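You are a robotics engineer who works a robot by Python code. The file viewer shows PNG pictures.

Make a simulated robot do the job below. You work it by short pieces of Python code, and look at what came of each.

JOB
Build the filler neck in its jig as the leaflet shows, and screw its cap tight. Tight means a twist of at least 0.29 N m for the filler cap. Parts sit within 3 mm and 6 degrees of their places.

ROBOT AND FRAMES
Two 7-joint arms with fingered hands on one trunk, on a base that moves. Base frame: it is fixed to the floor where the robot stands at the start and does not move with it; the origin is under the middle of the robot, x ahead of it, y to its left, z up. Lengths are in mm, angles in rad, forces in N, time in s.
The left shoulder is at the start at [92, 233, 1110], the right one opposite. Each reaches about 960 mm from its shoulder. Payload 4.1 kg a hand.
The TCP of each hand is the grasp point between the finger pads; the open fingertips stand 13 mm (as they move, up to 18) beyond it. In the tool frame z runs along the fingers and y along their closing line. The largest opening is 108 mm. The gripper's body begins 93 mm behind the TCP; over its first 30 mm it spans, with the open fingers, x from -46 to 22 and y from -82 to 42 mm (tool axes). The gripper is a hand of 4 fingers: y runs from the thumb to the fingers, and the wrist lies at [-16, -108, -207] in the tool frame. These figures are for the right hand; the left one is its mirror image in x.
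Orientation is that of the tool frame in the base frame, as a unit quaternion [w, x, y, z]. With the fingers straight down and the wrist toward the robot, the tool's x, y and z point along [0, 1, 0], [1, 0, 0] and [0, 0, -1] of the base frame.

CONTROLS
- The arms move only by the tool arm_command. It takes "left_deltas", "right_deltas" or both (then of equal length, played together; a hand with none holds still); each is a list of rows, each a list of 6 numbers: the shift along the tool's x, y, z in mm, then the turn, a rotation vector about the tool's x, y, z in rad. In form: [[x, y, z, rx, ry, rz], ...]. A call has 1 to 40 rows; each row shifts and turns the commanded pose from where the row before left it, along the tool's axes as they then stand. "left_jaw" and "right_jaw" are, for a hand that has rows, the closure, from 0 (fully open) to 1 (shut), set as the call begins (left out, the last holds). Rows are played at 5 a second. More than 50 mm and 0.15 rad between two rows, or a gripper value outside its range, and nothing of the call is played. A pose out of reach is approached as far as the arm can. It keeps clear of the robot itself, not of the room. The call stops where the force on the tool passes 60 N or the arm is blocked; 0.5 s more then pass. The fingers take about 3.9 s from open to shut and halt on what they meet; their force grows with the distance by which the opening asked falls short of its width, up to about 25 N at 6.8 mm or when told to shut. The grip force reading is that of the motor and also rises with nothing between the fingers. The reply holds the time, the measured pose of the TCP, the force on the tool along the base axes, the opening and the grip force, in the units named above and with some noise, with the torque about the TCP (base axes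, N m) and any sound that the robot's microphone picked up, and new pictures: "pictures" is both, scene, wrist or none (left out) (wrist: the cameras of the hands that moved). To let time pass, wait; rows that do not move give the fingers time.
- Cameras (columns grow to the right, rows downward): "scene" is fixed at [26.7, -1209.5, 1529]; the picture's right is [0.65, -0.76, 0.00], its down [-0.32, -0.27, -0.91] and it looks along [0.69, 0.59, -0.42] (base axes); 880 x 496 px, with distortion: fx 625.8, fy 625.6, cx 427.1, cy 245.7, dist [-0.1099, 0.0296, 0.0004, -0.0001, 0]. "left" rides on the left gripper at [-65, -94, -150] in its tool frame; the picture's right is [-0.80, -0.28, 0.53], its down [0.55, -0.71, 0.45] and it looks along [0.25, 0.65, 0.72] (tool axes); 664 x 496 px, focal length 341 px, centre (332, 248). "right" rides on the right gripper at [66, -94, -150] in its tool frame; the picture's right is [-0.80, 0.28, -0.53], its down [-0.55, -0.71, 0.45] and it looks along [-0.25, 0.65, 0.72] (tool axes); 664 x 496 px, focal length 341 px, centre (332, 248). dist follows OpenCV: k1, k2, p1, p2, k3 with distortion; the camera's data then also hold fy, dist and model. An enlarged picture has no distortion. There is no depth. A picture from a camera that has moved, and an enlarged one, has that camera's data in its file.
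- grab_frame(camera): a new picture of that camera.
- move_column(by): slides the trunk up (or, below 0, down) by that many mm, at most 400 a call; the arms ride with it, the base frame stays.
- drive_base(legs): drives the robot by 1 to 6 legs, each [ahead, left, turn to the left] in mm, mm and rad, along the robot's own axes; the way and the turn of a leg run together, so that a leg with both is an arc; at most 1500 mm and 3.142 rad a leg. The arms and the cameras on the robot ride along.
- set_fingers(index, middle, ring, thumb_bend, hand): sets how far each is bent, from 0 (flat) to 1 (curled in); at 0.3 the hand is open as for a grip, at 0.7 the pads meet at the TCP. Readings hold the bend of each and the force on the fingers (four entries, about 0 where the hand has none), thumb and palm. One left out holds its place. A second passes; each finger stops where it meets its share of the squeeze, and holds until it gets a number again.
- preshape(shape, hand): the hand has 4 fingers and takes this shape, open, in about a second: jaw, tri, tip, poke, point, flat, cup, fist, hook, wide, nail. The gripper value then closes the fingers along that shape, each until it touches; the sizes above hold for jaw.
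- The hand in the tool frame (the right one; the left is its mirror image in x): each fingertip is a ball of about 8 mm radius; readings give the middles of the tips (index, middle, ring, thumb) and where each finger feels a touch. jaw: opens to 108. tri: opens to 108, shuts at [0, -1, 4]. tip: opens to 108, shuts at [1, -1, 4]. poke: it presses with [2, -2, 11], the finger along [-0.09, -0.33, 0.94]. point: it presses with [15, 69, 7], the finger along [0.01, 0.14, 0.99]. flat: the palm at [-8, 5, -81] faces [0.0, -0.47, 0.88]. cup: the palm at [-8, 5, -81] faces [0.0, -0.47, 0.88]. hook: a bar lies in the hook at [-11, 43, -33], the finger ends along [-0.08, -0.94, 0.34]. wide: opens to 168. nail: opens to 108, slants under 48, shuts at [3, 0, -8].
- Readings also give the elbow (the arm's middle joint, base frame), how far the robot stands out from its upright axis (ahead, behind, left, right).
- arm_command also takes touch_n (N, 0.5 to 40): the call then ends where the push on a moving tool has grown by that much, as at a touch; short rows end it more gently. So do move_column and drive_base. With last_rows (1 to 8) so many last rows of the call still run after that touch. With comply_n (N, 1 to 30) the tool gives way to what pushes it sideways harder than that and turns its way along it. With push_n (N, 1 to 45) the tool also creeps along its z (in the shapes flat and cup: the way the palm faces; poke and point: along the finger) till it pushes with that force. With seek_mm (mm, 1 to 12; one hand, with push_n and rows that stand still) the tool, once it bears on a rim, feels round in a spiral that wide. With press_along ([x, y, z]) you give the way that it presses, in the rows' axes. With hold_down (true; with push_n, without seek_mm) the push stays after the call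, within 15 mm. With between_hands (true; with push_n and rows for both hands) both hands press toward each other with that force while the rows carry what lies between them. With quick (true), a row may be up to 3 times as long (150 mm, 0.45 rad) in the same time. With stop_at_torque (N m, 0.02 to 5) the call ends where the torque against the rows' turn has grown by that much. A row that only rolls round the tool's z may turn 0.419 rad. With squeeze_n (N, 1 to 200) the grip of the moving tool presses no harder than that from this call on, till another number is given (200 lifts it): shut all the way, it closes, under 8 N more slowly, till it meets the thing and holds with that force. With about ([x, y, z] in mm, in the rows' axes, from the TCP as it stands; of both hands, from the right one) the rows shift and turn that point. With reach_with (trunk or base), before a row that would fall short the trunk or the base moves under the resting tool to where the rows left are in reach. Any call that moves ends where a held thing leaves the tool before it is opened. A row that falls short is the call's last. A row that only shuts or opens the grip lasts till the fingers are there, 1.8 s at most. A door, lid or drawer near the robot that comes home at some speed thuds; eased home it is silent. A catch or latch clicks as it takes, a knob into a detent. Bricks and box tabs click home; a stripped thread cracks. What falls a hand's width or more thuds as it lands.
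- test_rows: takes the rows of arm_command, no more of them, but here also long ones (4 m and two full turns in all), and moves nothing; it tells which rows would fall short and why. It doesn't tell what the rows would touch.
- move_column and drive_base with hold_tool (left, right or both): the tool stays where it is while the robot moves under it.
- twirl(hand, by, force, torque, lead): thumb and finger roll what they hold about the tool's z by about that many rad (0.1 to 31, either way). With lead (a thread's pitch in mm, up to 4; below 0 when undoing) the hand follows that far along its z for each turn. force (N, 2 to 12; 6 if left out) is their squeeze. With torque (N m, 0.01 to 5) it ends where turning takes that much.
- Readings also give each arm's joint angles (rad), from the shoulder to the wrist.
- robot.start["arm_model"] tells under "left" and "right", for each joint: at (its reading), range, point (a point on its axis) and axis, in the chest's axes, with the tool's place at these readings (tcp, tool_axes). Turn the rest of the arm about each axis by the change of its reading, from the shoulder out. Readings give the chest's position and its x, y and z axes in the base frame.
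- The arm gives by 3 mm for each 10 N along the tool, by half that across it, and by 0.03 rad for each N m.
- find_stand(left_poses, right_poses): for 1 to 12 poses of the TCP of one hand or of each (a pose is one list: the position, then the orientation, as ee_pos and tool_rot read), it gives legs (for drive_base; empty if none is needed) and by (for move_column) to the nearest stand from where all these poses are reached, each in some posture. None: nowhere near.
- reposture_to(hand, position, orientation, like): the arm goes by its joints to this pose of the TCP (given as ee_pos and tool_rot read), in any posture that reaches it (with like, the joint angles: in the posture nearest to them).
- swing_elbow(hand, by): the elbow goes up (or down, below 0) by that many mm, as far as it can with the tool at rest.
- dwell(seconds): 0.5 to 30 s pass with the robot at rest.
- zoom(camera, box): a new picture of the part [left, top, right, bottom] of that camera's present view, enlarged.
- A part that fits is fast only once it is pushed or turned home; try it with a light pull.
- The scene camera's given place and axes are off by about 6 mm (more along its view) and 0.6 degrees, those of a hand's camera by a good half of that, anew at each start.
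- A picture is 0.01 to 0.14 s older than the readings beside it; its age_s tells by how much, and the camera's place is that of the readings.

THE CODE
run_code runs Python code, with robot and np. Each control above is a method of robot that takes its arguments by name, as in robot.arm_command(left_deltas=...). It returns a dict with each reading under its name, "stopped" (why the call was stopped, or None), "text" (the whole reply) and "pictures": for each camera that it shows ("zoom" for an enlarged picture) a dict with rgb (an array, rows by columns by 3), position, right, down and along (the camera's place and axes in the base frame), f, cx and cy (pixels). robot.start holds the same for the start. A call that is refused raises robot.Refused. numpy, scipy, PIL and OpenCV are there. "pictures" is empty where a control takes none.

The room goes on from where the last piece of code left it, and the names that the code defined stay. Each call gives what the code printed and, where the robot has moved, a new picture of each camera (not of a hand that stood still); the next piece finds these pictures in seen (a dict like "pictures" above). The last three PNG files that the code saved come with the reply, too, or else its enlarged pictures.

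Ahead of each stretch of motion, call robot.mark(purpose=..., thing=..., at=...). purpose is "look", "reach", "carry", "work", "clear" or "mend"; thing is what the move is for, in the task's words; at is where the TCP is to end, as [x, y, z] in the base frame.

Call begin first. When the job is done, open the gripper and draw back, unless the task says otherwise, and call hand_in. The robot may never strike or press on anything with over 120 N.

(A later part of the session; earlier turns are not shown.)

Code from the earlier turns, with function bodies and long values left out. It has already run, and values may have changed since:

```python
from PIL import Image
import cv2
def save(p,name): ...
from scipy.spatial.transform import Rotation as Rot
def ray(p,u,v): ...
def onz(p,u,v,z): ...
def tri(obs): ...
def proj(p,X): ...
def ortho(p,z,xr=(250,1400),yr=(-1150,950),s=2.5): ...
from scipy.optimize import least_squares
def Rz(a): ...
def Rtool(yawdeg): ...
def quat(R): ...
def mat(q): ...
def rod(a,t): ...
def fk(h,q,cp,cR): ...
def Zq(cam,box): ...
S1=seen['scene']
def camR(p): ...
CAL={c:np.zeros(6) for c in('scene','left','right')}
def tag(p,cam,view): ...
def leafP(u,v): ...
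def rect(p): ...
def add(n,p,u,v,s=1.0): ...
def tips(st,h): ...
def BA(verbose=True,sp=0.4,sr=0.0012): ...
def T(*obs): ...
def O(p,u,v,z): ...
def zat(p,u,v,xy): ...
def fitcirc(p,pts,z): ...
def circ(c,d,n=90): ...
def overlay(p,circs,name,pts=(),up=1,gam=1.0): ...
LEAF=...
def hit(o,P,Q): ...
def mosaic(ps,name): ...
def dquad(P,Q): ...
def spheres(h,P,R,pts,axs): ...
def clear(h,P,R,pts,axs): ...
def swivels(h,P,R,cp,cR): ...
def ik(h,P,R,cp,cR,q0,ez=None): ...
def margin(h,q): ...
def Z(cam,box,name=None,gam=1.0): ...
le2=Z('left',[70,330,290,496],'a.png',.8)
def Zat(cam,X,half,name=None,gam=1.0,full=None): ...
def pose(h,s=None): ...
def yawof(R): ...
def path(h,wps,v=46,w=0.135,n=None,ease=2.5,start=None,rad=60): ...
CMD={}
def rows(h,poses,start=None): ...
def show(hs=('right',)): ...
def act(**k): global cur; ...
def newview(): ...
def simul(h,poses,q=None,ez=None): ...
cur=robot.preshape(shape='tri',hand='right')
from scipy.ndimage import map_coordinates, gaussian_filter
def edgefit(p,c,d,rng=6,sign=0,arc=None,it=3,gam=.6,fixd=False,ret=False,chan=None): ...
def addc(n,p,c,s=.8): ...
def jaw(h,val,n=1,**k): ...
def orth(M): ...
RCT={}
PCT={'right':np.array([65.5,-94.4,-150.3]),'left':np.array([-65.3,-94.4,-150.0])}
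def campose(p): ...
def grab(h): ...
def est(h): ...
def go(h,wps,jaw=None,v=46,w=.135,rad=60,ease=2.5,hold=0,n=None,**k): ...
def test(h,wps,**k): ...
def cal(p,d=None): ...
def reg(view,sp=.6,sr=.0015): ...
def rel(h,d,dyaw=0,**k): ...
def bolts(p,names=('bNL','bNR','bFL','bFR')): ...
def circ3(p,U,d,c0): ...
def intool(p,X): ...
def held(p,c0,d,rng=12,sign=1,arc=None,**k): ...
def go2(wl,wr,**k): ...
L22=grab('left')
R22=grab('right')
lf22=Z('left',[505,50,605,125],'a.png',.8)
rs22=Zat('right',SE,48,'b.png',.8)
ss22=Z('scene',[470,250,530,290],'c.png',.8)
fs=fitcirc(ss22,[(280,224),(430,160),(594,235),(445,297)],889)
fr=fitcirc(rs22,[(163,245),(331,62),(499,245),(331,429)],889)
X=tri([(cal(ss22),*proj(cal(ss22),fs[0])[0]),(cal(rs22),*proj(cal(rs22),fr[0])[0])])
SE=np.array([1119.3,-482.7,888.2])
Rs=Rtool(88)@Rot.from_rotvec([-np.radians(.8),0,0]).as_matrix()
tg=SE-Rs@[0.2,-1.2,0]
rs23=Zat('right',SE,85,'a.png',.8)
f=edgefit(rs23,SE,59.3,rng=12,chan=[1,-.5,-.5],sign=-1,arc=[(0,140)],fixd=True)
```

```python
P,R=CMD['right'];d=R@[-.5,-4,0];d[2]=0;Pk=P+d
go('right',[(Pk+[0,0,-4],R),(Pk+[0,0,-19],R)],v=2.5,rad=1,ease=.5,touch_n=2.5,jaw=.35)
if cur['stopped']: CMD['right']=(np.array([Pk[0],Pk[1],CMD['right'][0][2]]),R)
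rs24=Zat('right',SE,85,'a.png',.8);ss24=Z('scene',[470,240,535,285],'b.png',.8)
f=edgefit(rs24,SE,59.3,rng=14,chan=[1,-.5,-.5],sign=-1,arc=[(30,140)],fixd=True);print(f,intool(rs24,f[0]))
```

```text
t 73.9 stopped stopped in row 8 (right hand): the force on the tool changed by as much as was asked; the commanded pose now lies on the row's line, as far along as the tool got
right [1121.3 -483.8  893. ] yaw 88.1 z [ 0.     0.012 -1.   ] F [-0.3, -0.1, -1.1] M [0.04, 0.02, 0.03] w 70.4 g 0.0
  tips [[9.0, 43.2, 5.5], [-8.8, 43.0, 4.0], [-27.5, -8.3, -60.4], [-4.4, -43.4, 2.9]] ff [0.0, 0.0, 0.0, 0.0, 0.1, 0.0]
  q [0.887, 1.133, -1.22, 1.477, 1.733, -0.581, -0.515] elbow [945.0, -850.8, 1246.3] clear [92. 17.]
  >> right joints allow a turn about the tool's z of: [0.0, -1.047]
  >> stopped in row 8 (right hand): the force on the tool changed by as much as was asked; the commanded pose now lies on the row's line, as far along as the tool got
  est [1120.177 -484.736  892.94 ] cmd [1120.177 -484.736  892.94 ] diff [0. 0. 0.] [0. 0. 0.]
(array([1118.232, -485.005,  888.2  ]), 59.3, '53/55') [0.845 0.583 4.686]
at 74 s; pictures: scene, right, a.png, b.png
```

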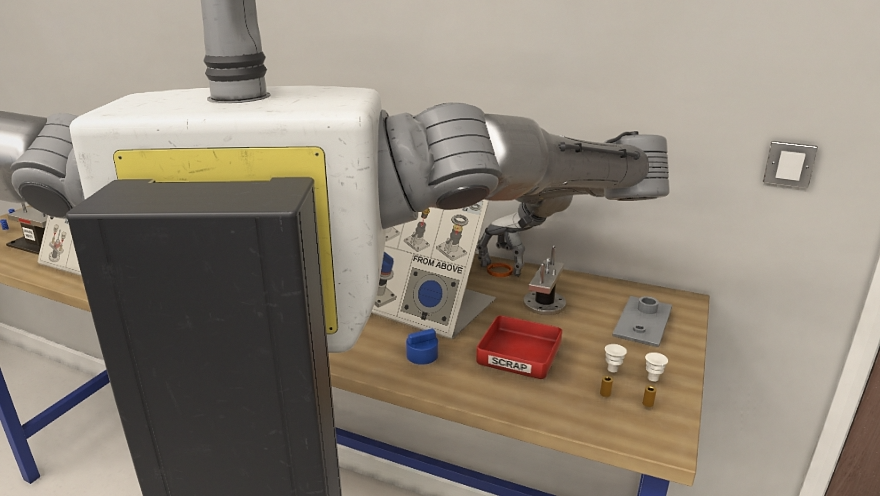

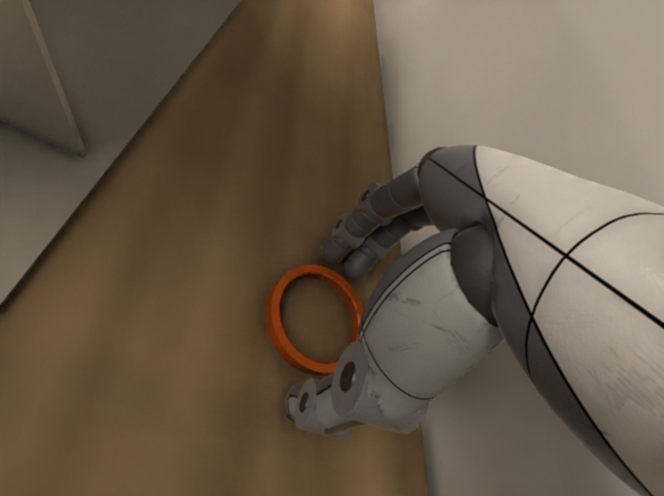

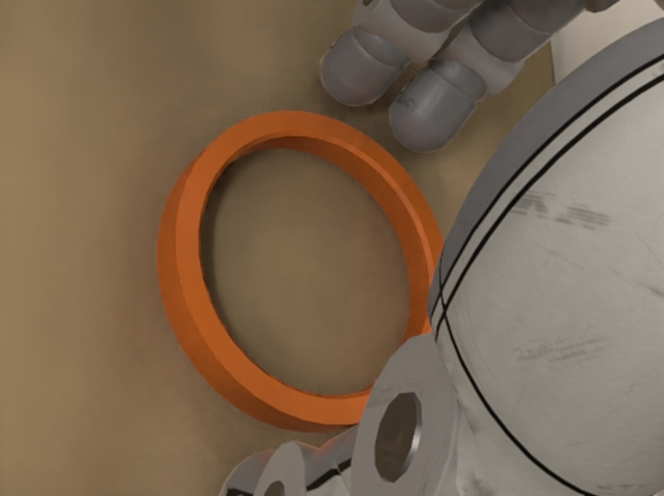

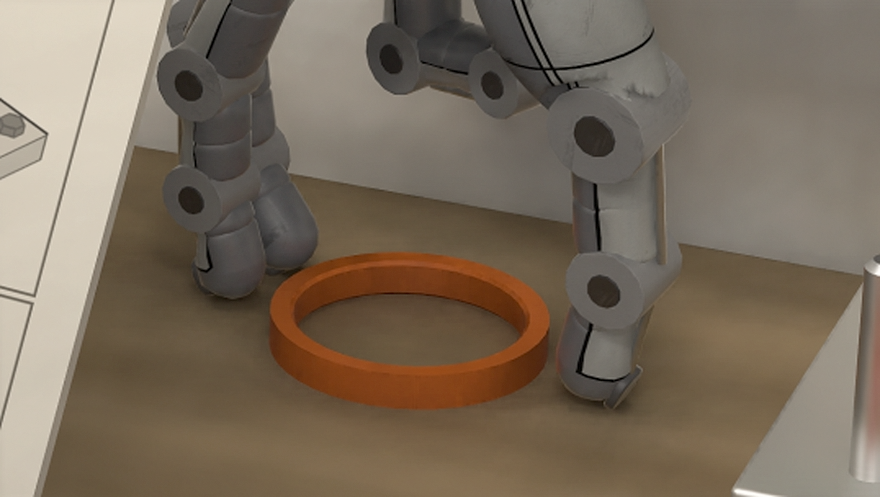

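```python
rel('right',[0,.8,-.9],jaw=1,hold=7,squeeze_n=8)
rs25=Zat('right',SE,85,'a.png',.8);ss25=Z('scene',[470,240,535,285],'b.png',.8)
```

```text
t 76.0 stopped None
right [1121.1 -483.5  893.1] yaw 88.2 z [ 0.     0.008 -1.   ] F [0.6, -0.4, 3.6] M [-0.11, -0.02, 0.0] w 50.4 g 7.9
  tips [[9.1, 31.0, 4.2], [-9.0, 31.0, 4.2], [-26.3, -7.2, -65.8], [-3.1, -36.7, 2.8]] ff [3.2, 3.8, 0.0, 0.0, 9.0, 0.0]
  q [0.888, 1.131, -1.222, 1.475, 1.73, -0.581, -0.511] elbow [948.2, -846.7, 1246.8] clear [90. 19.]
  >> left_mean force: [-0.03, 0.06, -0.17]
  >> right_mean force: [0.05, -0.77, 3.15]
  >> right_touch: [[8.6, 25.7, 5.1], [-7.4, 25.1, 5.2], -, [-1.3, -32.9, 7.5]]
  >> right joints allow a turn about the tool's z of: [0.0, -1.047]
  est [1120.621 -483.761  893.122] cmd [1119.202 -484.722  892.04 ] diff [1.419 0.961 1.083] [-0.301 -0.048  0.171]
at 76 s; pictures: scene, right, a.png, b.png
```

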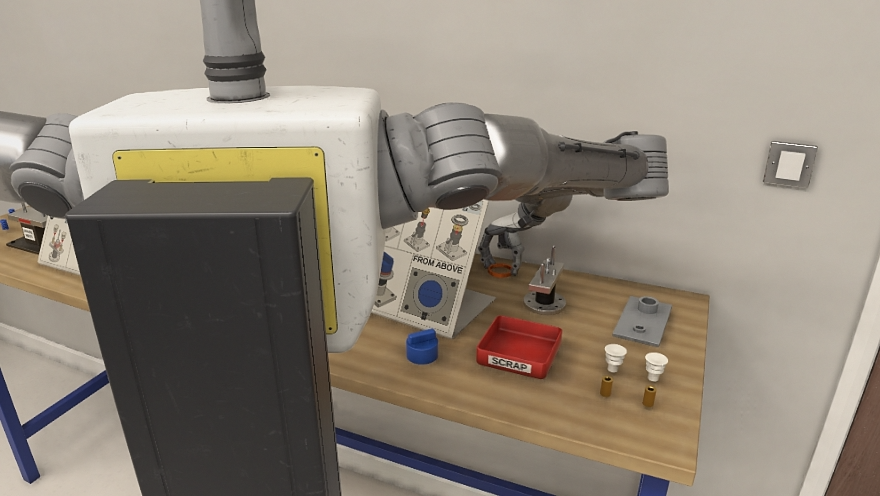

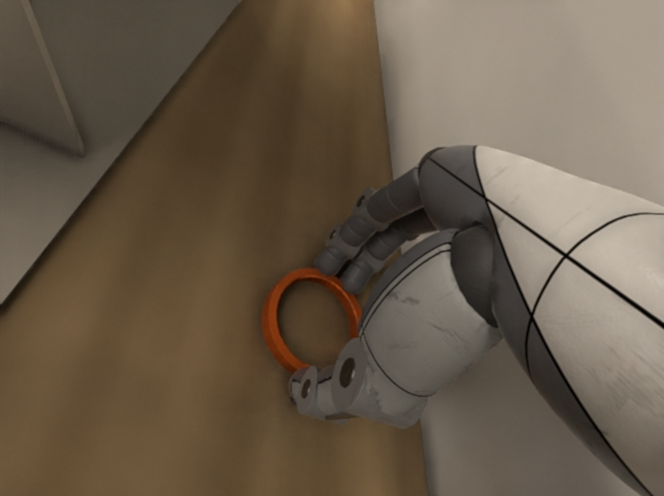

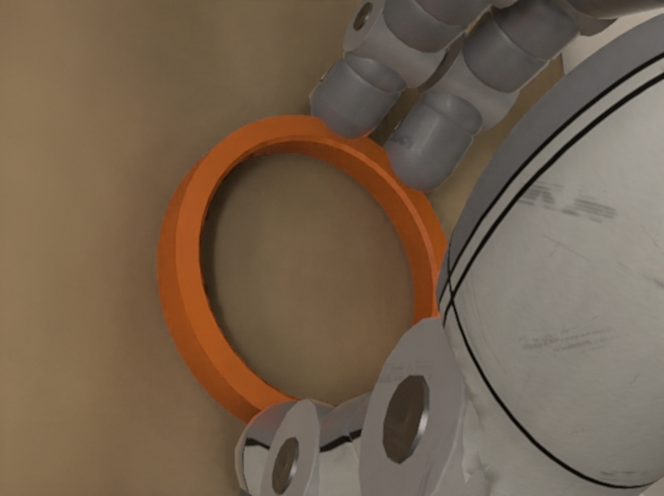

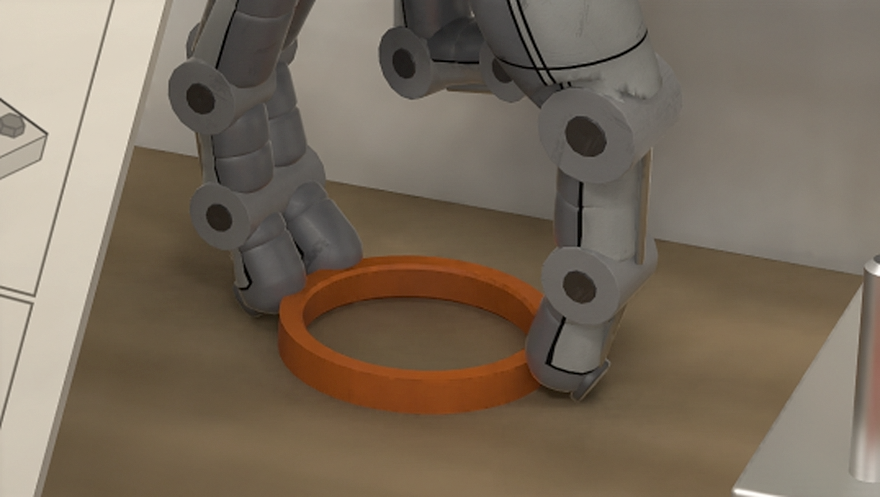

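```python
robot.mark(purpose='carry',thing='seal ring',at=[645,-79,992])
BX=[240,245,400,395]
ra=Z('right',BX)
rel('right',[-3,-1,36],v=8,ease=1.5,hold=2)
rb=Z('right',BX);Image.fromarray(np.hstack([ra['rgb'],rb['rgb']])).save('a.png');ss26=Z('scene',[470,222,535,285],'b.png',.8)
```

```text
t 78.1 stopped None
right [1117.8 -483.4  927.1] yaw 88.1 z [ 0.    0.01 -1.  ] F [-0.4, 0.4, -0.2] M [-0.02, 0.0, -0.01] w 49.5 g 8.3
  tips [[9.7, 30.8, 4.4], [-9.0, 29.1, 3.3], [-27.0, -4.3, -71.6], [-3.1, -36.7, 2.8]] ff [3.4, 3.5, 0.0, 0.1, 6.0, 0.0]
  q [0.916, 1.183, -1.208, 1.548, 1.716, -0.611, -0.452] elbow [947.3, -861.4, 1264.4] clear [76. 21.]
  >> left_mean force: [0.04, -0.09, 0.07]
  >> right_mean force: [-0.02, 0.15, 0.15]
  >> right_touch: [[9.6, 25.2, 4.1], [-8.2, 25.1, 5.4], -, [-1.5, -31.4, 6.4]]
  >> right joints allow a turn about the tool's z of: [0.0, -1.396]
  est [1117.352 -483.303  927.171] cmd [1116.202 -485.722  928.04 ] diff [ 1.15   2.42  -0.869] [-0.1    0.023  0.102]
at 78 s; pictures: scene, right, a.png, b.png
```

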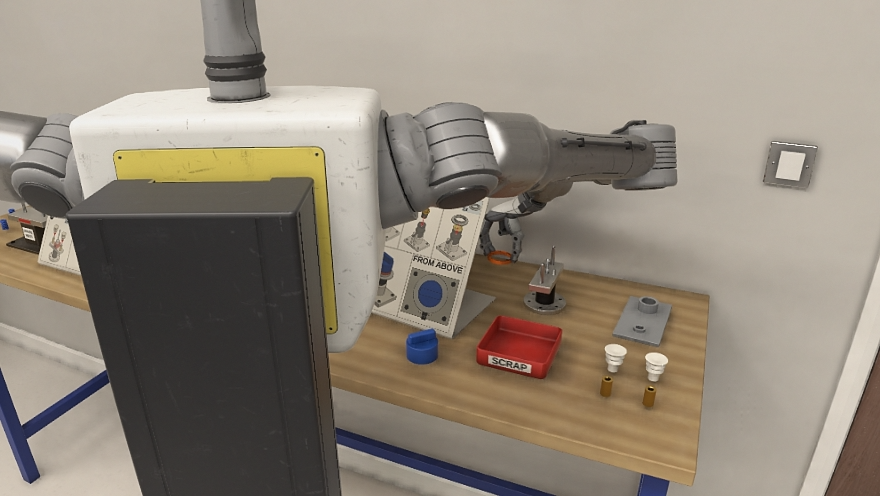

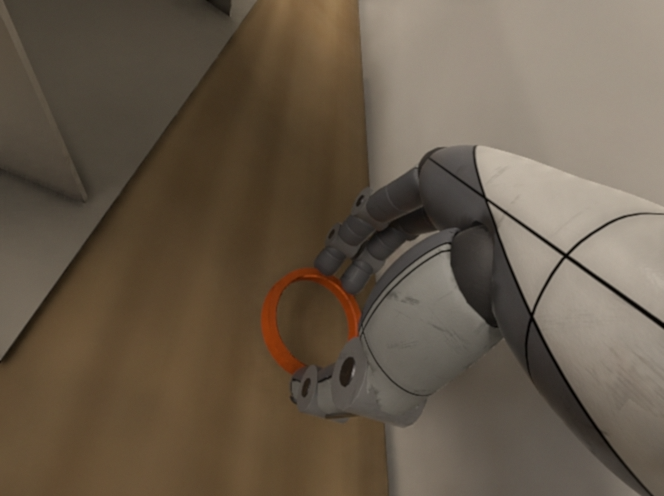

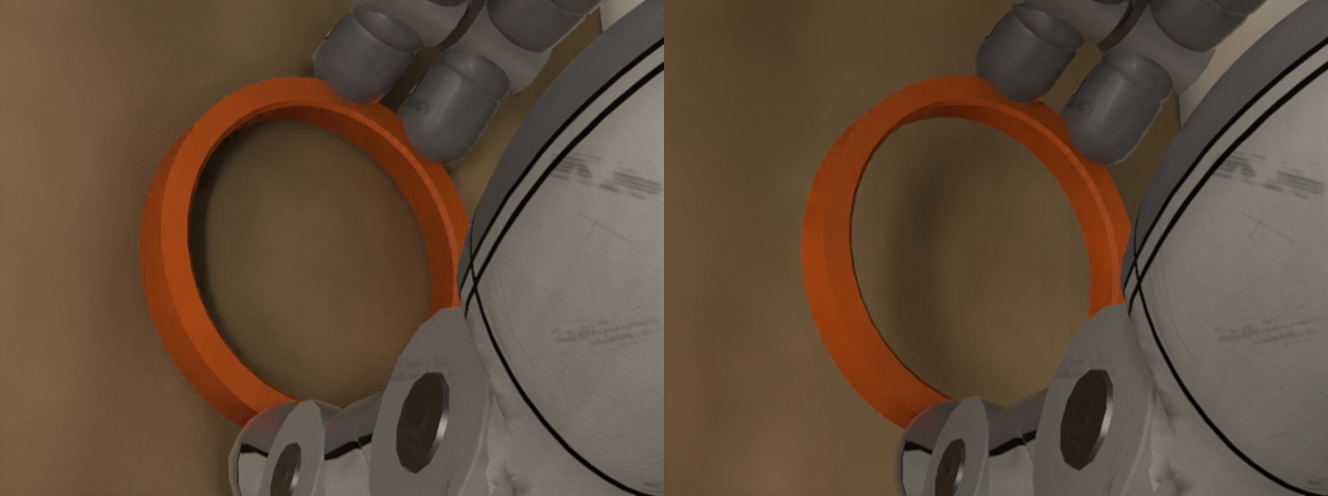

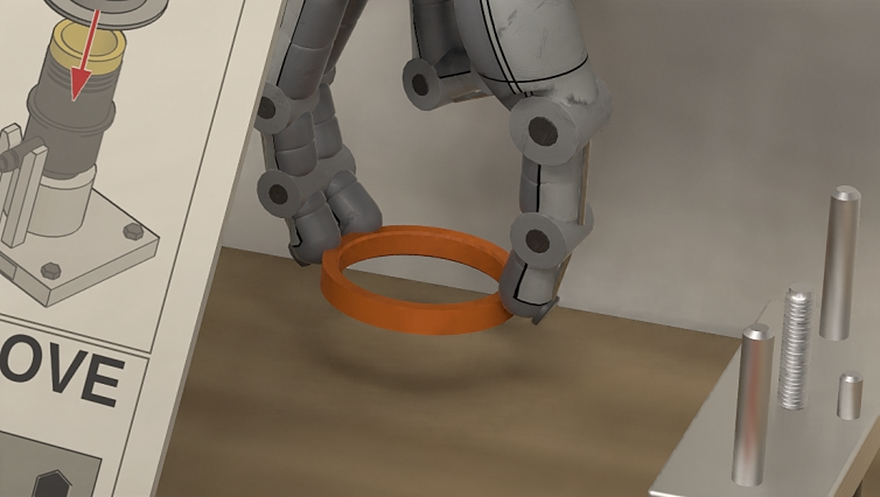

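```python
def toolcam(p):
    h=p['cam'];q=dict(p);q['position']=PCT[h].copy();q['right'],q['down'],q['along']=RCT[h].T;return cal(q,CAL[h])
def ringfit(q,x0,circs,g,base=None,its=(10,5,3,2.5),name=None,gam=.7,free=None):
    # x=[centre(3), tilt about two axes]; circs: (dia, height along the axis, arcs in deg from the camera's side, sign)
    base=np.eye(3) if base is None else base;x=np.array(x0,float);g=gaussian_filter(g,.8)
    dc=base.T@(q['position']-x[:3]);a0=np.arctan2(dc[1],dc[0]);L=[];SG=[];OUT=[]
    for d,hh,arcs,sg in circs:
        a=a0+np.radians(np.concatenate([np.arange(u,v,2.) for u,v in arcs]));L.append(np.c_[np.cos(a)*d/2,np.sin(a)*d/2,0*a+hh]);SG+=[sg]*len(a)
    L=np.vstack(L);SG=np.array(SG);Tn=np.c_[-L[:,1],L[:,0],0*L[:,0]]*.004;On=L*[1,1,0]*.004
    W=lambda x,L:x[:3]+L@(base@Rot.from_rotvec([x[3],x[4],0]).as_matrix()).T
    fr=np.arange(5) if free is None else np.array(free)
    for r_ in its:
        uv=proj(q,W(x,L));t=proj(q,W(x,L+Tn))-uv;nn=np.c_[t[:,1],-t[:,0]];nn/=np.linalg.norm(nn,axis=1)[:,None];nn*=np.sign(((proj(q,W(x,L+On))-uv)*nn).sum(1))[:,None]
        s=np.arange(-r_,r_+.01,.2);X=uv[:,None]+s[None,:,None]*nn[:,None];v=np.gradient(map_coordinates(g,[X[...,1],X[...,0]],order=3,mode='nearest'),axis=1)
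        v=np.where(SG[:,None]==0,np.abs(v),SG[:,None]*v);j=v.argmax(1);ok=(j>0)&(j<len(s)-1)&(v.max(1)>.3*np.median(v.max(1)));U=X[np.arange(len(L)),j]
        def rs(y):
            xx=x.copy();xx[fr]=y;return ((proj(q,W(xx,L))-U)*nn).sum(1)[ok]
        so=least_squares(rs,x[fr],loss='cauchy',f_scale=max(.5,r_/5),x_scale=np.array([1,1,1,.03,.03])[fr]);x[fr]=so.x
    if name:
        im=(255*(q['rgb']/255.)**gam).astype('u1')
        for u,v in proj(q,W(x,L)): cv2.circle(im,(int(round(u)),int(round(v))),1,(0,255,0),-1)
        Image.fromarray(im).save(name)
    return x,'%d/%d'%((np.abs(so.fun)<1).sum(),len(L))
UPT=np.diag([1.,-1,-1])
def orange(p): f=p['rgb'].astype(float);return (f[...,0]-f[...,1])/(f.sum(2)+20)
SEAL=[(59,0,[(100,260)],-1),(59,-8,[(-80,80)],-1),(49,-.9,[(-70,70)],1),(49,-7.1,[(110,250)],1)]
def sealpose(p,x0,name=None):
    x,n=ringfit(toolcam(p),x0,SEAL,orange(p),UPT,name=name);print('t',cur['t'],'seal in tool',x[:3],'tilt',np.degrees(x[3:]),n);return x
xs=sealpose(ra,[0,-3,4.7,0,0]);xs=sealpose(rb,xs)
P,R=CMD['right']
go('right',[([1112,-490,1120],Rs),([1096,-660,1240],Rz(np.radians(-17))@Rs)],v=38,ease=3.5)
rc=Z('right',BX);xs=sealpose(rc,xs,'a.png')
```

```text
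t 78.1 seal in tool [ 1.316 -2.932  3.825] tilt [ 0.281 -0.436] 183/300
t 78.1 seal in tool [ 1.471 -2.654  4.976] tilt [-1.39  -1.661] 203/300
t 81.4 stopped None
right [1099.4 -658.9 1240.4] yaw 71.2 z [ 0.002  0.01  -1.   ] F [-0.4, 0.9, 0.0] M [0.01, -0.03, 0.01] w 48.8 g 8.5
  tips [[9.7, 30.8, 4.4], [-9.0, 29.1, 3.3], [-27.0, -4.3, -71.6], [-3.1, -36.7, 2.8]] ff [3.8, 3.6, 0.1, 0.0, 6.1, 0.1]
  q [1.131, 1.878, -1.03, 1.96, 1.997, -0.895, -0.175] elbow [841.6, -1022.8, 1452.1] clear [181.  84.]
  >> right_touch: [[7.7, 25.1, 4.7], [-8.3, 25.1, 4.6], -, [-1.5, -30.8, 6.1]]
  >> right joints allow a turn about the tool's z of: [2.967, -2.967]
  est [1097.955 -658.108 1239.619] cmd [1096. -660. 1240.] diff [ 1.955  1.892 -0.381] [-0.095  0.113  0.236]
t 81.4 seal in tool [ 1.46  -2.681  5.2  ] tilt [-1.691 -0.843] 184/300
at 81 s; pictures: scene, right, a.png
```

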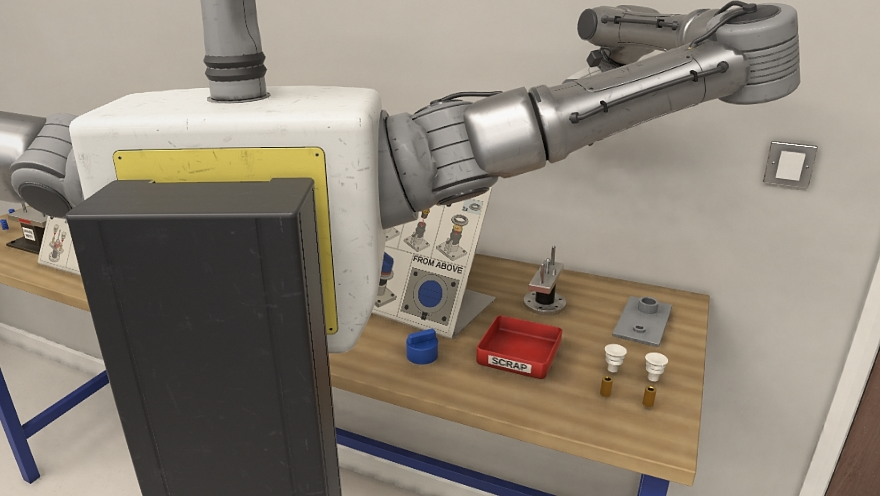

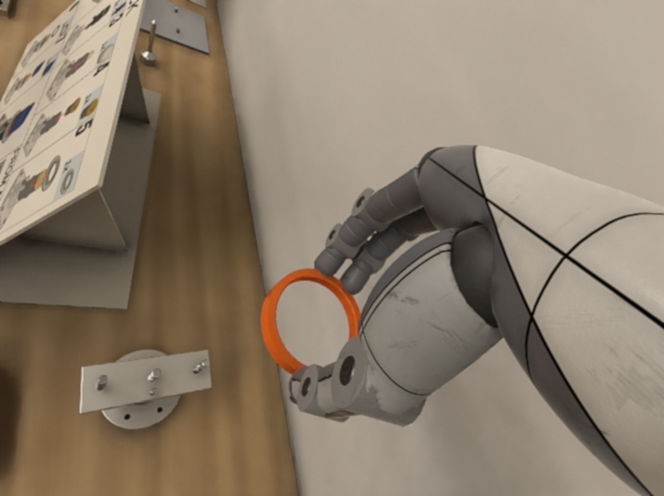

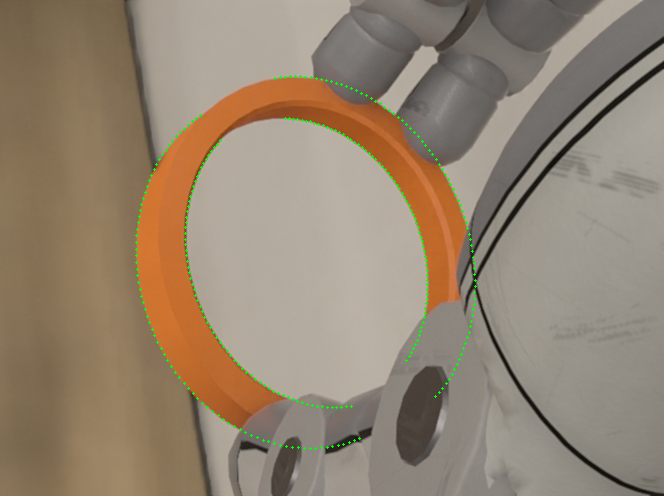

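```python
x,y,hd=cur['robot x, y, heading'];th=-hd;d=Rz(-th/2)@Rz(-hd)@np.array([60-x,100-y,0])/(np.sin(th/2)/(th/2));print(d)
robot.mark(purpose='reach',thing='flange ring',at=[719,696,897])
def drive(leg):
    global cur
    a=np.array(cur['robot x, y, heading']);cur=robot.drive_base(legs=[leg]);b=np.array(cur['robot x, y, heading']);newview();print(b);show(('left','right'))
    for h in CMD:
        Q=Rz(b[2]-a[2]);CMD[h]=(Q@(CMD[h][0]-[a[0],a[1],0])+[b[0],b[1],0],Q@CMD[h][1]);e=est(h);print(h,'diff',e[0]-CMD[h][0],np.degrees(Rot.from_matrix(e[1]@CMD[h][1].T).as_rotvec()))
drive([float(d[0]),float(d[1]),float(th)])
rd=Z('right',BX);xs=sealpose(rd,xs,'a.png')
```

```text
[-20.415 822.068   0.   ]
[63.9   93.1    0.001]
t 86.5 stopped None
left [ 614.5  852.9 1300.6] yaw 46.9 z [ 0.004 -0.001 -1.   ] F [-0.8, 0.2, 0.2] M [0.01, 0.0, 0.0] w 107.8 g 0.1
  tips [[-8.6, 61.4, 3.7], [10.2, 61.9, 3.7], [28.2, 62.1, -0.3], [7.5, -60.8, 2.0]] ff [0.0, 0.1, 0.0, 0.0, 0.0, 0.0]
  q [0.543, 1.695, -0.265, 1.485, 1.218, -1.398, 0.841] elbow [211.0, 706.4, 1387.2] clear [354.  98.]
right [ 614.  -392.1 1239. ] yaw 30.4 z [ 0.007  0.005 -1.   ] F [0.9, 0.2, -1.1] M [0.03, 0.0, -0.01] w 48.9 g 7.5
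  tips [[9.7, 30.8, 4.4], [-9.0, 29.1, 3.3], [-27.0, -4.3, -71.6], [-3.1, -36.7, 2.8]] ff [3.6, 3.9, 0.1, 0.1, 6.6, 0.1]
  q [1.133, 1.876, -1.03, 1.958, 1.995, -0.897, -0.175] elbow [181.2, -504.6, 1446.5] clear [280. 455.]
  >> right_touch: [[8.1, 25.8, 5.2], [-8.1, 24.7, 5.1], -, [-2.7, -29.6, 5.8]]
right diff [ 3.671  5.867 -0.297] [-0.127  0.193  0.348]
left diff [-2.789  6.768 -0.081] [-0.092 -0.17  -0.19 ]
t 86.5 seal in tool [ 1.361 -2.35   5.377] tilt [-0.534 -0.144] 168/300
at 86 s; pictures: scene, right, left, a.png
```

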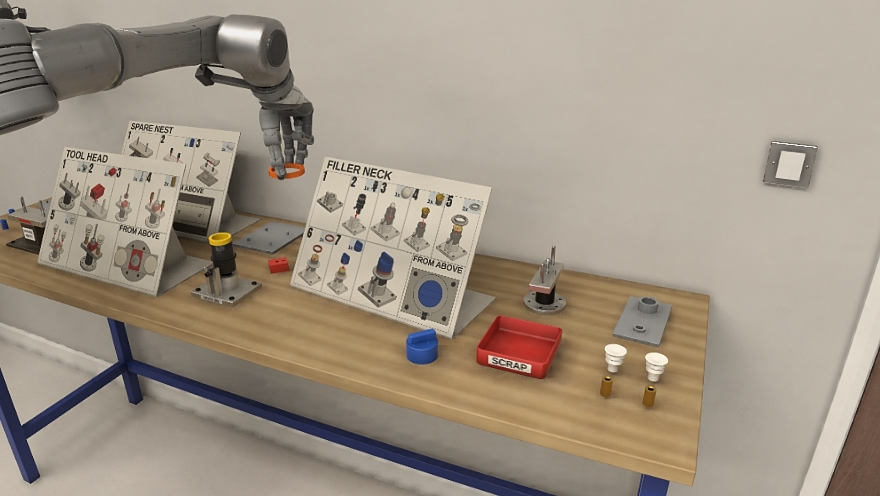

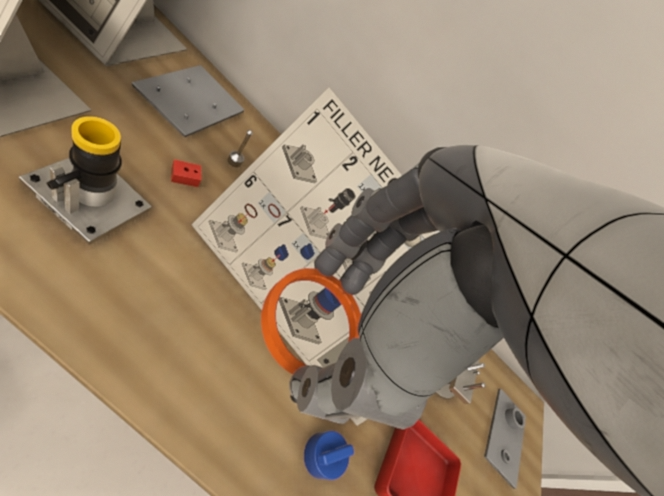

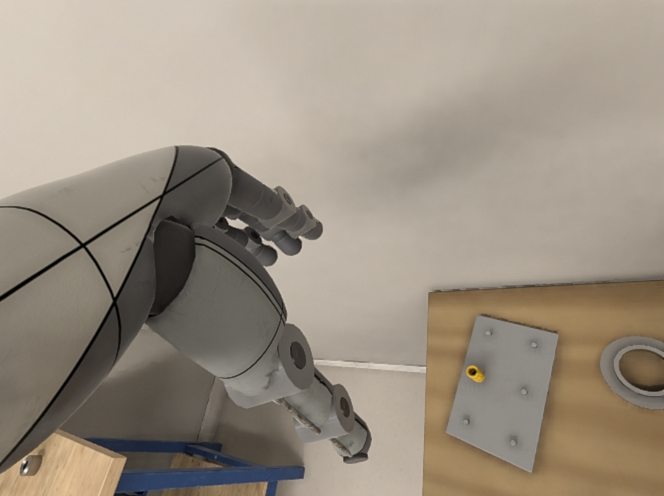

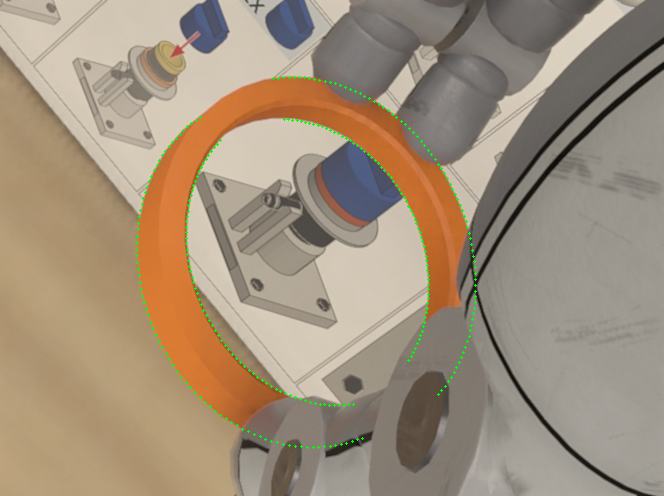

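```python
for h in CMD: CMD[h]=est(h)
lf=Z('left',[560,320,664,420],'a.png',.8)
f=edgefit(lf,[719,696,893],49.5,rng=14,arc=[(0,200)],chan=[-1,0,1],sign=1);print(f)
print('leaf3 TL',O(S1,130,121,1146),'TR',O(S1,240,131,1146),'FL',O(le2,360,194,884),'FR',O(S1,216,242,884))
LEAF[2]=np.array([O(le2,360,194,884),O(S1,216,242,884),O(S1,240,131,1146),O(S1,130,121,1146)])
LEAF[1]=np.array([O(S1,38,263,884),O(S1,157,294,884),O(S1,184,165,1146),[543,464,1146]]);print(LEAF[1])
FLG=np.array([719,696.5,893.])
wl=[([705,715,1120],8),([FLG[0],FLG[1],1020],2),([FLG[0],FLG[1],935],2)]
ps=test('left',wl);simul('left',ps[::2]+ps[-1:]+[(np.array([719,696,895.]),Rtool(2))])
```

```text
(array([718.87 , 694.889, 893.   ]), 48.67, '100/100')
leaf3 TL [ 787.028  609.355 1146.   ] TR [ 916.467  225.158 1146.   ] FL [644.493 571.596 884.   ] FR [772.874 177.598 884.   ]
[[ 399.534  418.218  884.   ]
 [ 526.26    25.102  884.   ]
 [ 656.161   53.783 1146.   ]
 [ 543.     464.    1146.   ]]
12 every row is in reach
left fingertips at the last pose, as now bent (base frame): [[780.0, 688.0, 931.0], [780.0, 707.0, 932.0], [780.0, 725.0, 936.0], [657.0, 700.0, 933.0]]
left [ 620.  845. 1289.] e0 m0.62 [326.  89.] elb [ 215.  711. 1379.] [ 0.55  1.67 -0.28  1.49  1.21 -1.38  0.82]
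left [ 646.  805. 1237.] e0 m0.75 [253.  71.] elb [ 217.  713. 1356.] [ 0.47  1.62 -0.27  1.58  1.22 -1.26  0.75]
left [ 678.  756. 1174.] e0 m0.87 [165.  51.] elb [ 233.  711. 1320.] [ 0.46  1.52 -0.33  1.62  1.21 -1.14  0.6 ]
left [ 705.  716. 1104.] e0 m0.91 [96. 36.] elb [ 254.  703. 1279.] [ 0.48  1.41 -0.41  1.6   1.19 -1.03  0.44]
left [ 717.  699. 1021.] e0 m0.98 [76. 29.] elb [ 265.  691. 1236.] [ 0.45  1.29 -0.48  1.54  1.14 -0.91  0.35]
left [719. 696. 949.] e0 m1.07 [76. 28.] elb [ 271.  677. 1198.] [ 0.42  1.19 -0.53  1.44  1.08 -0.81  0.31]
left [719. 696. 935.] e0 m1.09 [76. 28.] elb [ 272.  674. 1191.] [ 0.42  1.17 -0.54  1.42  1.07 -0.79  0.3 ]
left [719. 696. 895.] e0 m1.16 [75. 28.] elb [ 277.  663. 1170.] [ 0.41  1.11 -0.56  1.35  1.04 -0.73  0.27]
at 86 s; pictures: scene, a.png
```

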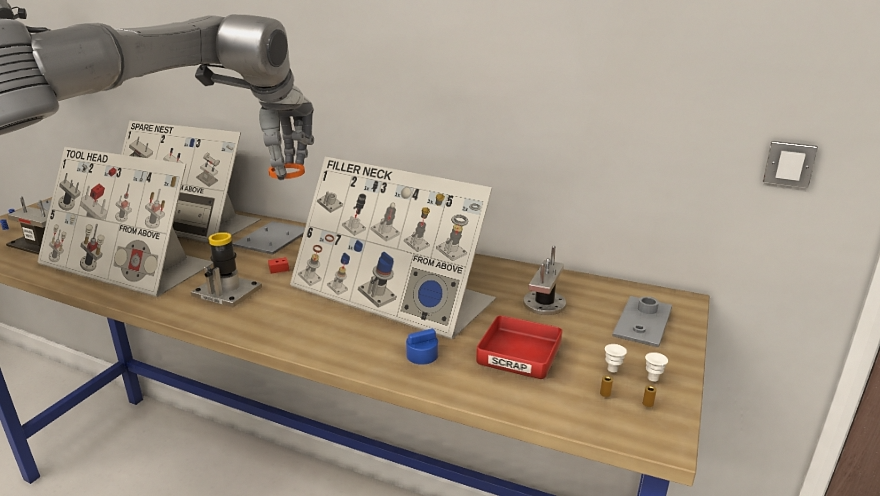

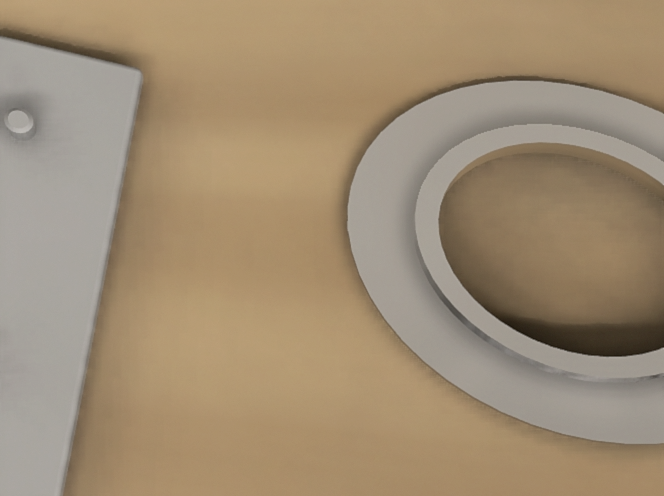

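```python
cur=robot.preshape(shape='tri',hand='left')
go('left',[([700,718,1120],8),([FLG[0],696,1020],2),([FLG[0],696,922],2)],jaw=.28,v=42)
lf2=Zat('left',FLG,100,'a.png',.8)
```

```text
t 90.5 stopped None
left [720.3 694.3 922.5] yaw 1.9 z [-0.004  0.001 -1.   ] F [-0.3, -0.2, -0.7] M [0.01, -0.02, 0.0] w 76.7 g 0.0
  tips [[-8.4, 46.1, 4.9], [10.2, 46.8, 4.1], [27.0, -8.2, -59.9], [5.5, -46.5, 3.3]] ff [0.1, 0.1, 0.0, 0.1, 0.0, 0.1]
  q [0.396, 1.14, -0.501, 1.412, 1.04, -0.801, 0.279] elbow [269.5, 667.4, 1184.0] clear [77. 30.]
  >> right_touch: [[8.0, 25.2, 5.1], [-8.1, 25.6, 4.5], -, [-1.8, -30.3, 5.8]]
  >> left joints allow a turn about the tool's z of: [1.047, -2.269]
  est [720.179 694.807 922.389] cmd [719. 696. 922.] diff [ 1.179 -1.193  0.389] [ 0.089  0.229 -0.092]
at 90 s; pictures: scene, left, a.png
```

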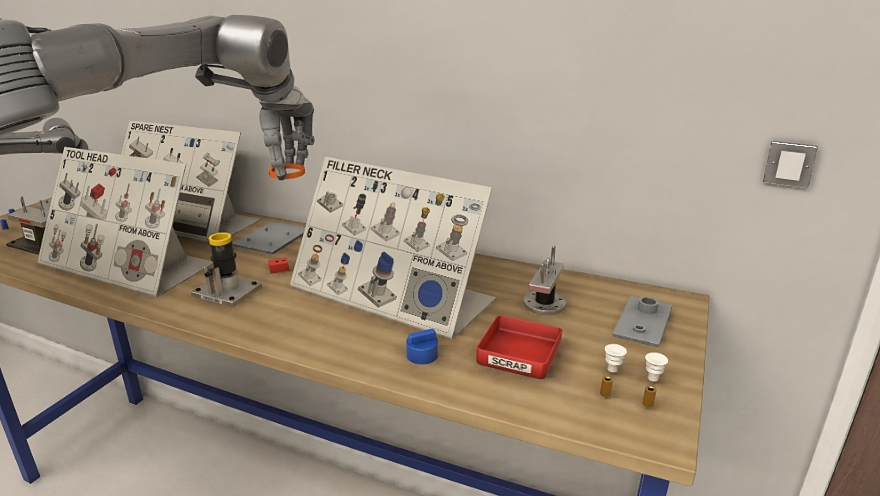

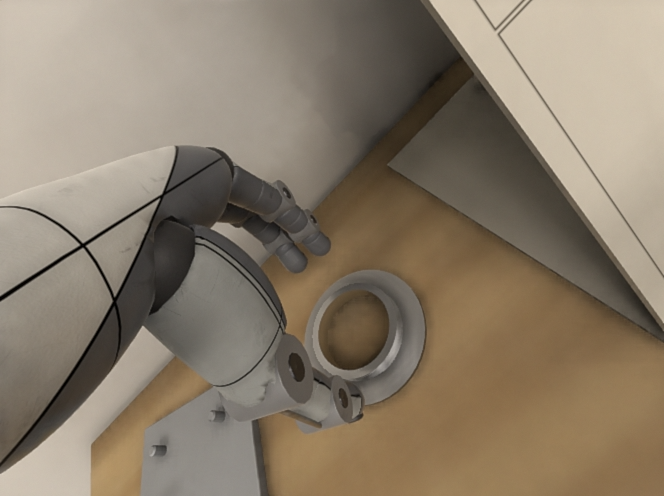

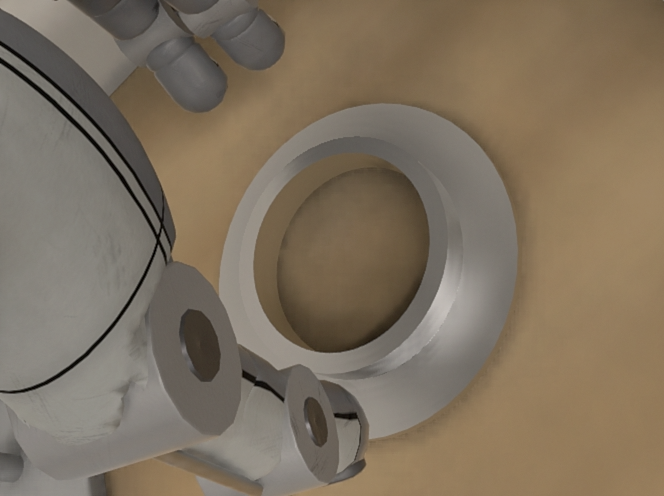

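```python
f=fitcirc(lf2,[(253,255),(355,153),(429,240),(330,352)],893);f=edgefit(lf2,f[0],f[1],rng=4,chan=[-1,0,1],sign=1);print(f)
f1=edgefit(lf,[719,695,893],48.7,rng=5,arc=[(0,200)],chan=[-1,0,1],sign=1);f0=edgefit(lf22,[719,696.8,893],49.4,rng=4,arc=[(-60,170)],chan=[-1,0,1],sign=1);print(f1,f0)
X=tri([(cal(p),*proj(cal(p),c[0])[0]) for p,c in((lf2,f),(lf,f1),(lf22,f0))]);print(X)
for z in(879,880,881,882,883,884):
    print(z,'bore bottom',fitcirc(lf2,[(277,265),(290,217),(325,183),(372,168),(400,172),(285,315)],z)[:2],'disc',fitcirc(lf2,[(219,290),(255,178),(385,103),(470,140)],z)[:2])
print(intool(lf2,f[0]))
lt=Z('left',[265,215,345,285]);overlay(lt,[],'a.png',pts=campose(lt)[0]+np.array(cur['left_fingertips'])[:2]@campose(lt)[1].T,gam=.7)
```

```text
(array([718.395, 695.446, 893.   ]), 48.61, '120/120')
(array([718.873, 694.881, 893.   ]), 48.68, '100/100') (array([718.885, 696.682, 893.   ]), 49.01, '115/115')
(array([718.074, 695.101, 894.375]), [0.4, 0.5, 0.3])
879 bore bottom (array([720.076, 696.717, 879.   ]), np.float64(49.21)) disc (array([721.185, 697.433, 879.   ]), np.float64(84.88))
880 bore bottom (array([719.58 , 696.335, 880.   ]), np.float64(48.95)) disc (array([720.683, 697.047, 880.   ]), np.float64(84.43))
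881 bore bottom (array([719.084, 695.953, 881.   ]), np.float64(48.69)) disc (array([720.181, 696.662, 881.   ]), np.float64(83.98))
882 bore bottom (array([718.587, 695.571, 882.   ]), np.float64(48.43)) disc (array([719.679, 696.276, 882.   ]), np.float64(83.53))
883 bore bottom (array([718.091, 695.189, 883.   ]), np.float64(48.17)) disc (array([719.176, 695.89 , 883.   ]), np.float64(83.09))
884 bore bottom (array([717.595, 694.808, 884.   ]), np.float64(47.91)) disc (array([718.674, 695.505, 884.   ]), np.float64(82.64))
[ 0.132 -1.55  29.285]
at 90 s; pictures: a.png
```

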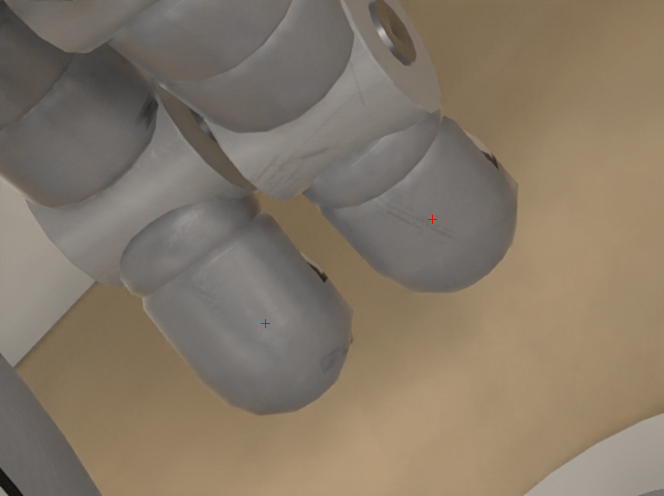

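```python
P,R=CMD['left'];Rf=R@Rot.from_rotvec([-np.radians(.9),0,0]).as_matrix();Pk=P+R@[.1,-.8,0]
go('left',[(Pk+[0,0,-8],Rf),(Pk+[0,0,-31],Rf)],v=3,rad=1,ease=.5,touch_n=2.5,jaw=.40)
if cur['stopped']: CMD['left']=(np.array([Pk[0],Pk[1],CMD['left'][0][2]]),Rf)
BL=[250,235,440,410]
lf3=Z('left',BL,'a.png',.8)
def blue(p): f=p['rgb'].astype(float);return (f[...,2]-f[...,0])/(f.sum(2)+20)
FLA=[(48.5,0,[(-110,110)],1),(82.8,-10.7,[(-40,60)],-1),(82.8,-8.5,[(95,150)],-1)]
print(held(lf3,[718.2,695.2,893.5],48.5,rng=12,chan=[-1,0,1]))
re_=Z('right',BX);xs=sealpose(re_,xs)
```

```text
t 93.3 stopped stopped in row 11 (left hand): the force on the tool changed by as much as was asked; the commanded pose now lies on the row's line, as far along as the tool got
left [718.8 696.  896. ] yaw 2.1 z [ 0.018 -0.001 -1.   ] F [0.3, 0.9, 0.2] M [0.01, -0.03, 0.05] w 64.5 g 0.0
  tips [[-9.7, 39.6, 3.9], [9.1, 40.7, 4.0], [27.0, -8.2, -59.9], [4.4, -40.9, 2.6]] ff [0.0, 0.5, 0.0, 0.0, 0.0, 0.0]
  q [0.37, 1.1, -0.503, 1.375, 1.007, -0.735, 0.267] elbow [267.1, 663.2, 1162.4] clear [80. 32.]
  >> left_touch: [-, [11.8, 39.2, 13.6], -, -]
  >> right_touch: [[8.6, 25.9, 5.2], [-8.0, 24.9, 5.0], -, [-2.0, -30.4, 6.5]]
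  >> left joints allow a turn about the tool's z of: [0.873, -2.269]
  >> stopped in row 11 (left hand): the force on the tool changed by as much as was asked; the commanded pose now lies on the row's line, as far along as the tool got
  est [718.72  695.43  895.835] cmd [718.72  695.43  895.835] diff [0. 0. 0.] [0. 0. 0.]
(array([717.625, 694.8  , 894.349]), array([-0.023, -1.042,  1.301]), 104)
t 93.3 seal in tool [ 1.332 -2.494  5.652] tilt [-1.245 -0.15 ] 168/300
at 93 s; pictures: scene, left, a.png
```

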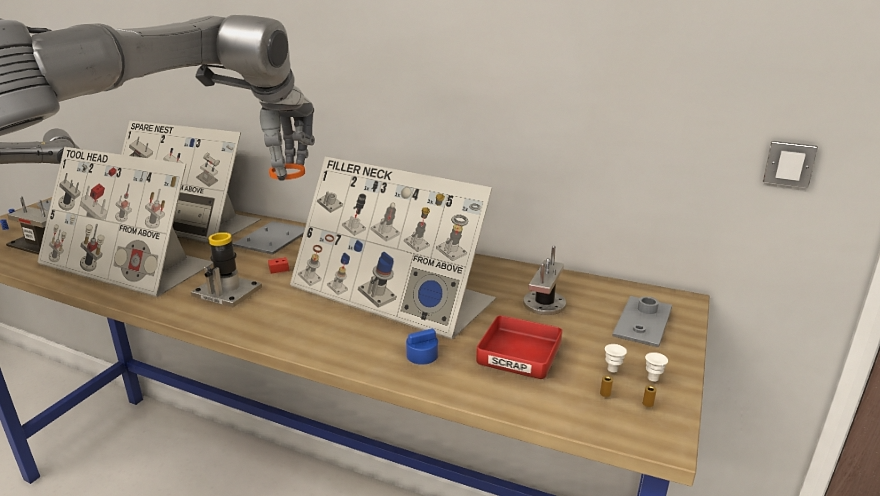

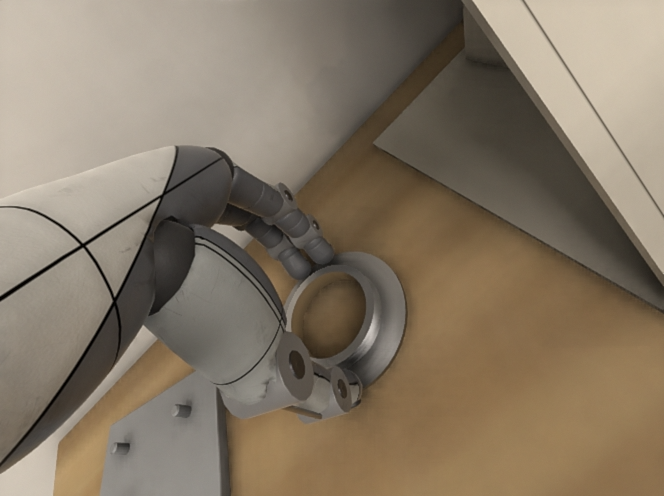

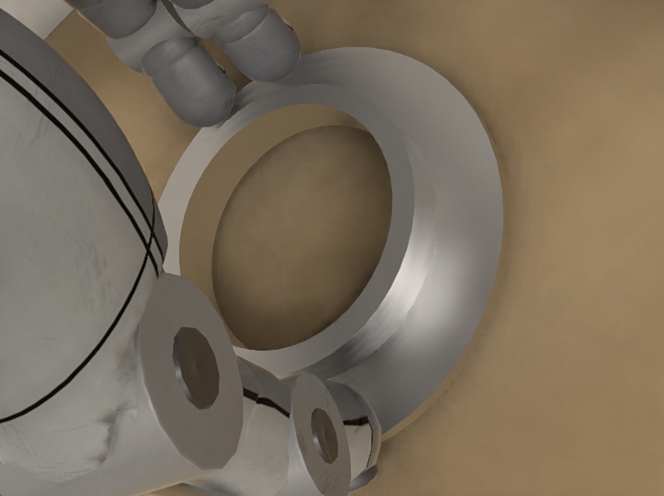

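```python
rel('left',[0,0,0.01],jaw=1,hold=6,squeeze_n=10)
lf4=Z('left',BL,'a.png',.8);print(held(lf4,[717,695,893.5],48.5,rng=12,chan=[-1,0,1]))
```

```text
t 96.0 stopped None
left [718.6 695.7 896.2] yaw 2.0 z [ 0.018  0.002 -1.   ] F [-1.0, -0.9, 1.1] M [0.03, -0.02, 0.01] w 53.4 g 9.6
  tips [[-9.2, 32.2, 4.7], [10.2, 32.9, 3.5], [27.5, -3.6, -71.3], [4.7, -37.6, 3.2]] ff [4.0, 6.0, 0.0, 0.0, 8.5, 0.0]
  q [0.37, 1.1, -0.503, 1.375, 1.007, -0.737, 0.267] elbow [269.8, 662.8, 1161.4] clear [80. 32.]
  >> left_mean force: [-0.21, 0.0, 0.96]
  >> left_touch: [[-8.1, 29.5, 5.1], [9.8, 29.0, 7.0], -, [2.8, -40.0, 12.1]]
  >> right_mean force: [0.06, -0.1, -0.32]
  >> right_touch: [[7.4, 25.9, 4.7], [-7.1, 25.3, 5.6], -, [-2.0, -29.9, 6.0]]
  >> left joints allow a turn about the tool's z of: [0.873, -2.269]
  est [718.499 695.173 896.019] cmd [718.197 696.072 895.845] diff [ 0.302 -0.899  0.174] [ 0.023 -0.186  0.004]
(array([718.082, 694.753, 894.448]), array([ 0.118, -0.339,  1.383]), 103)
at 96 s; pictures: scene, left, a.png
```

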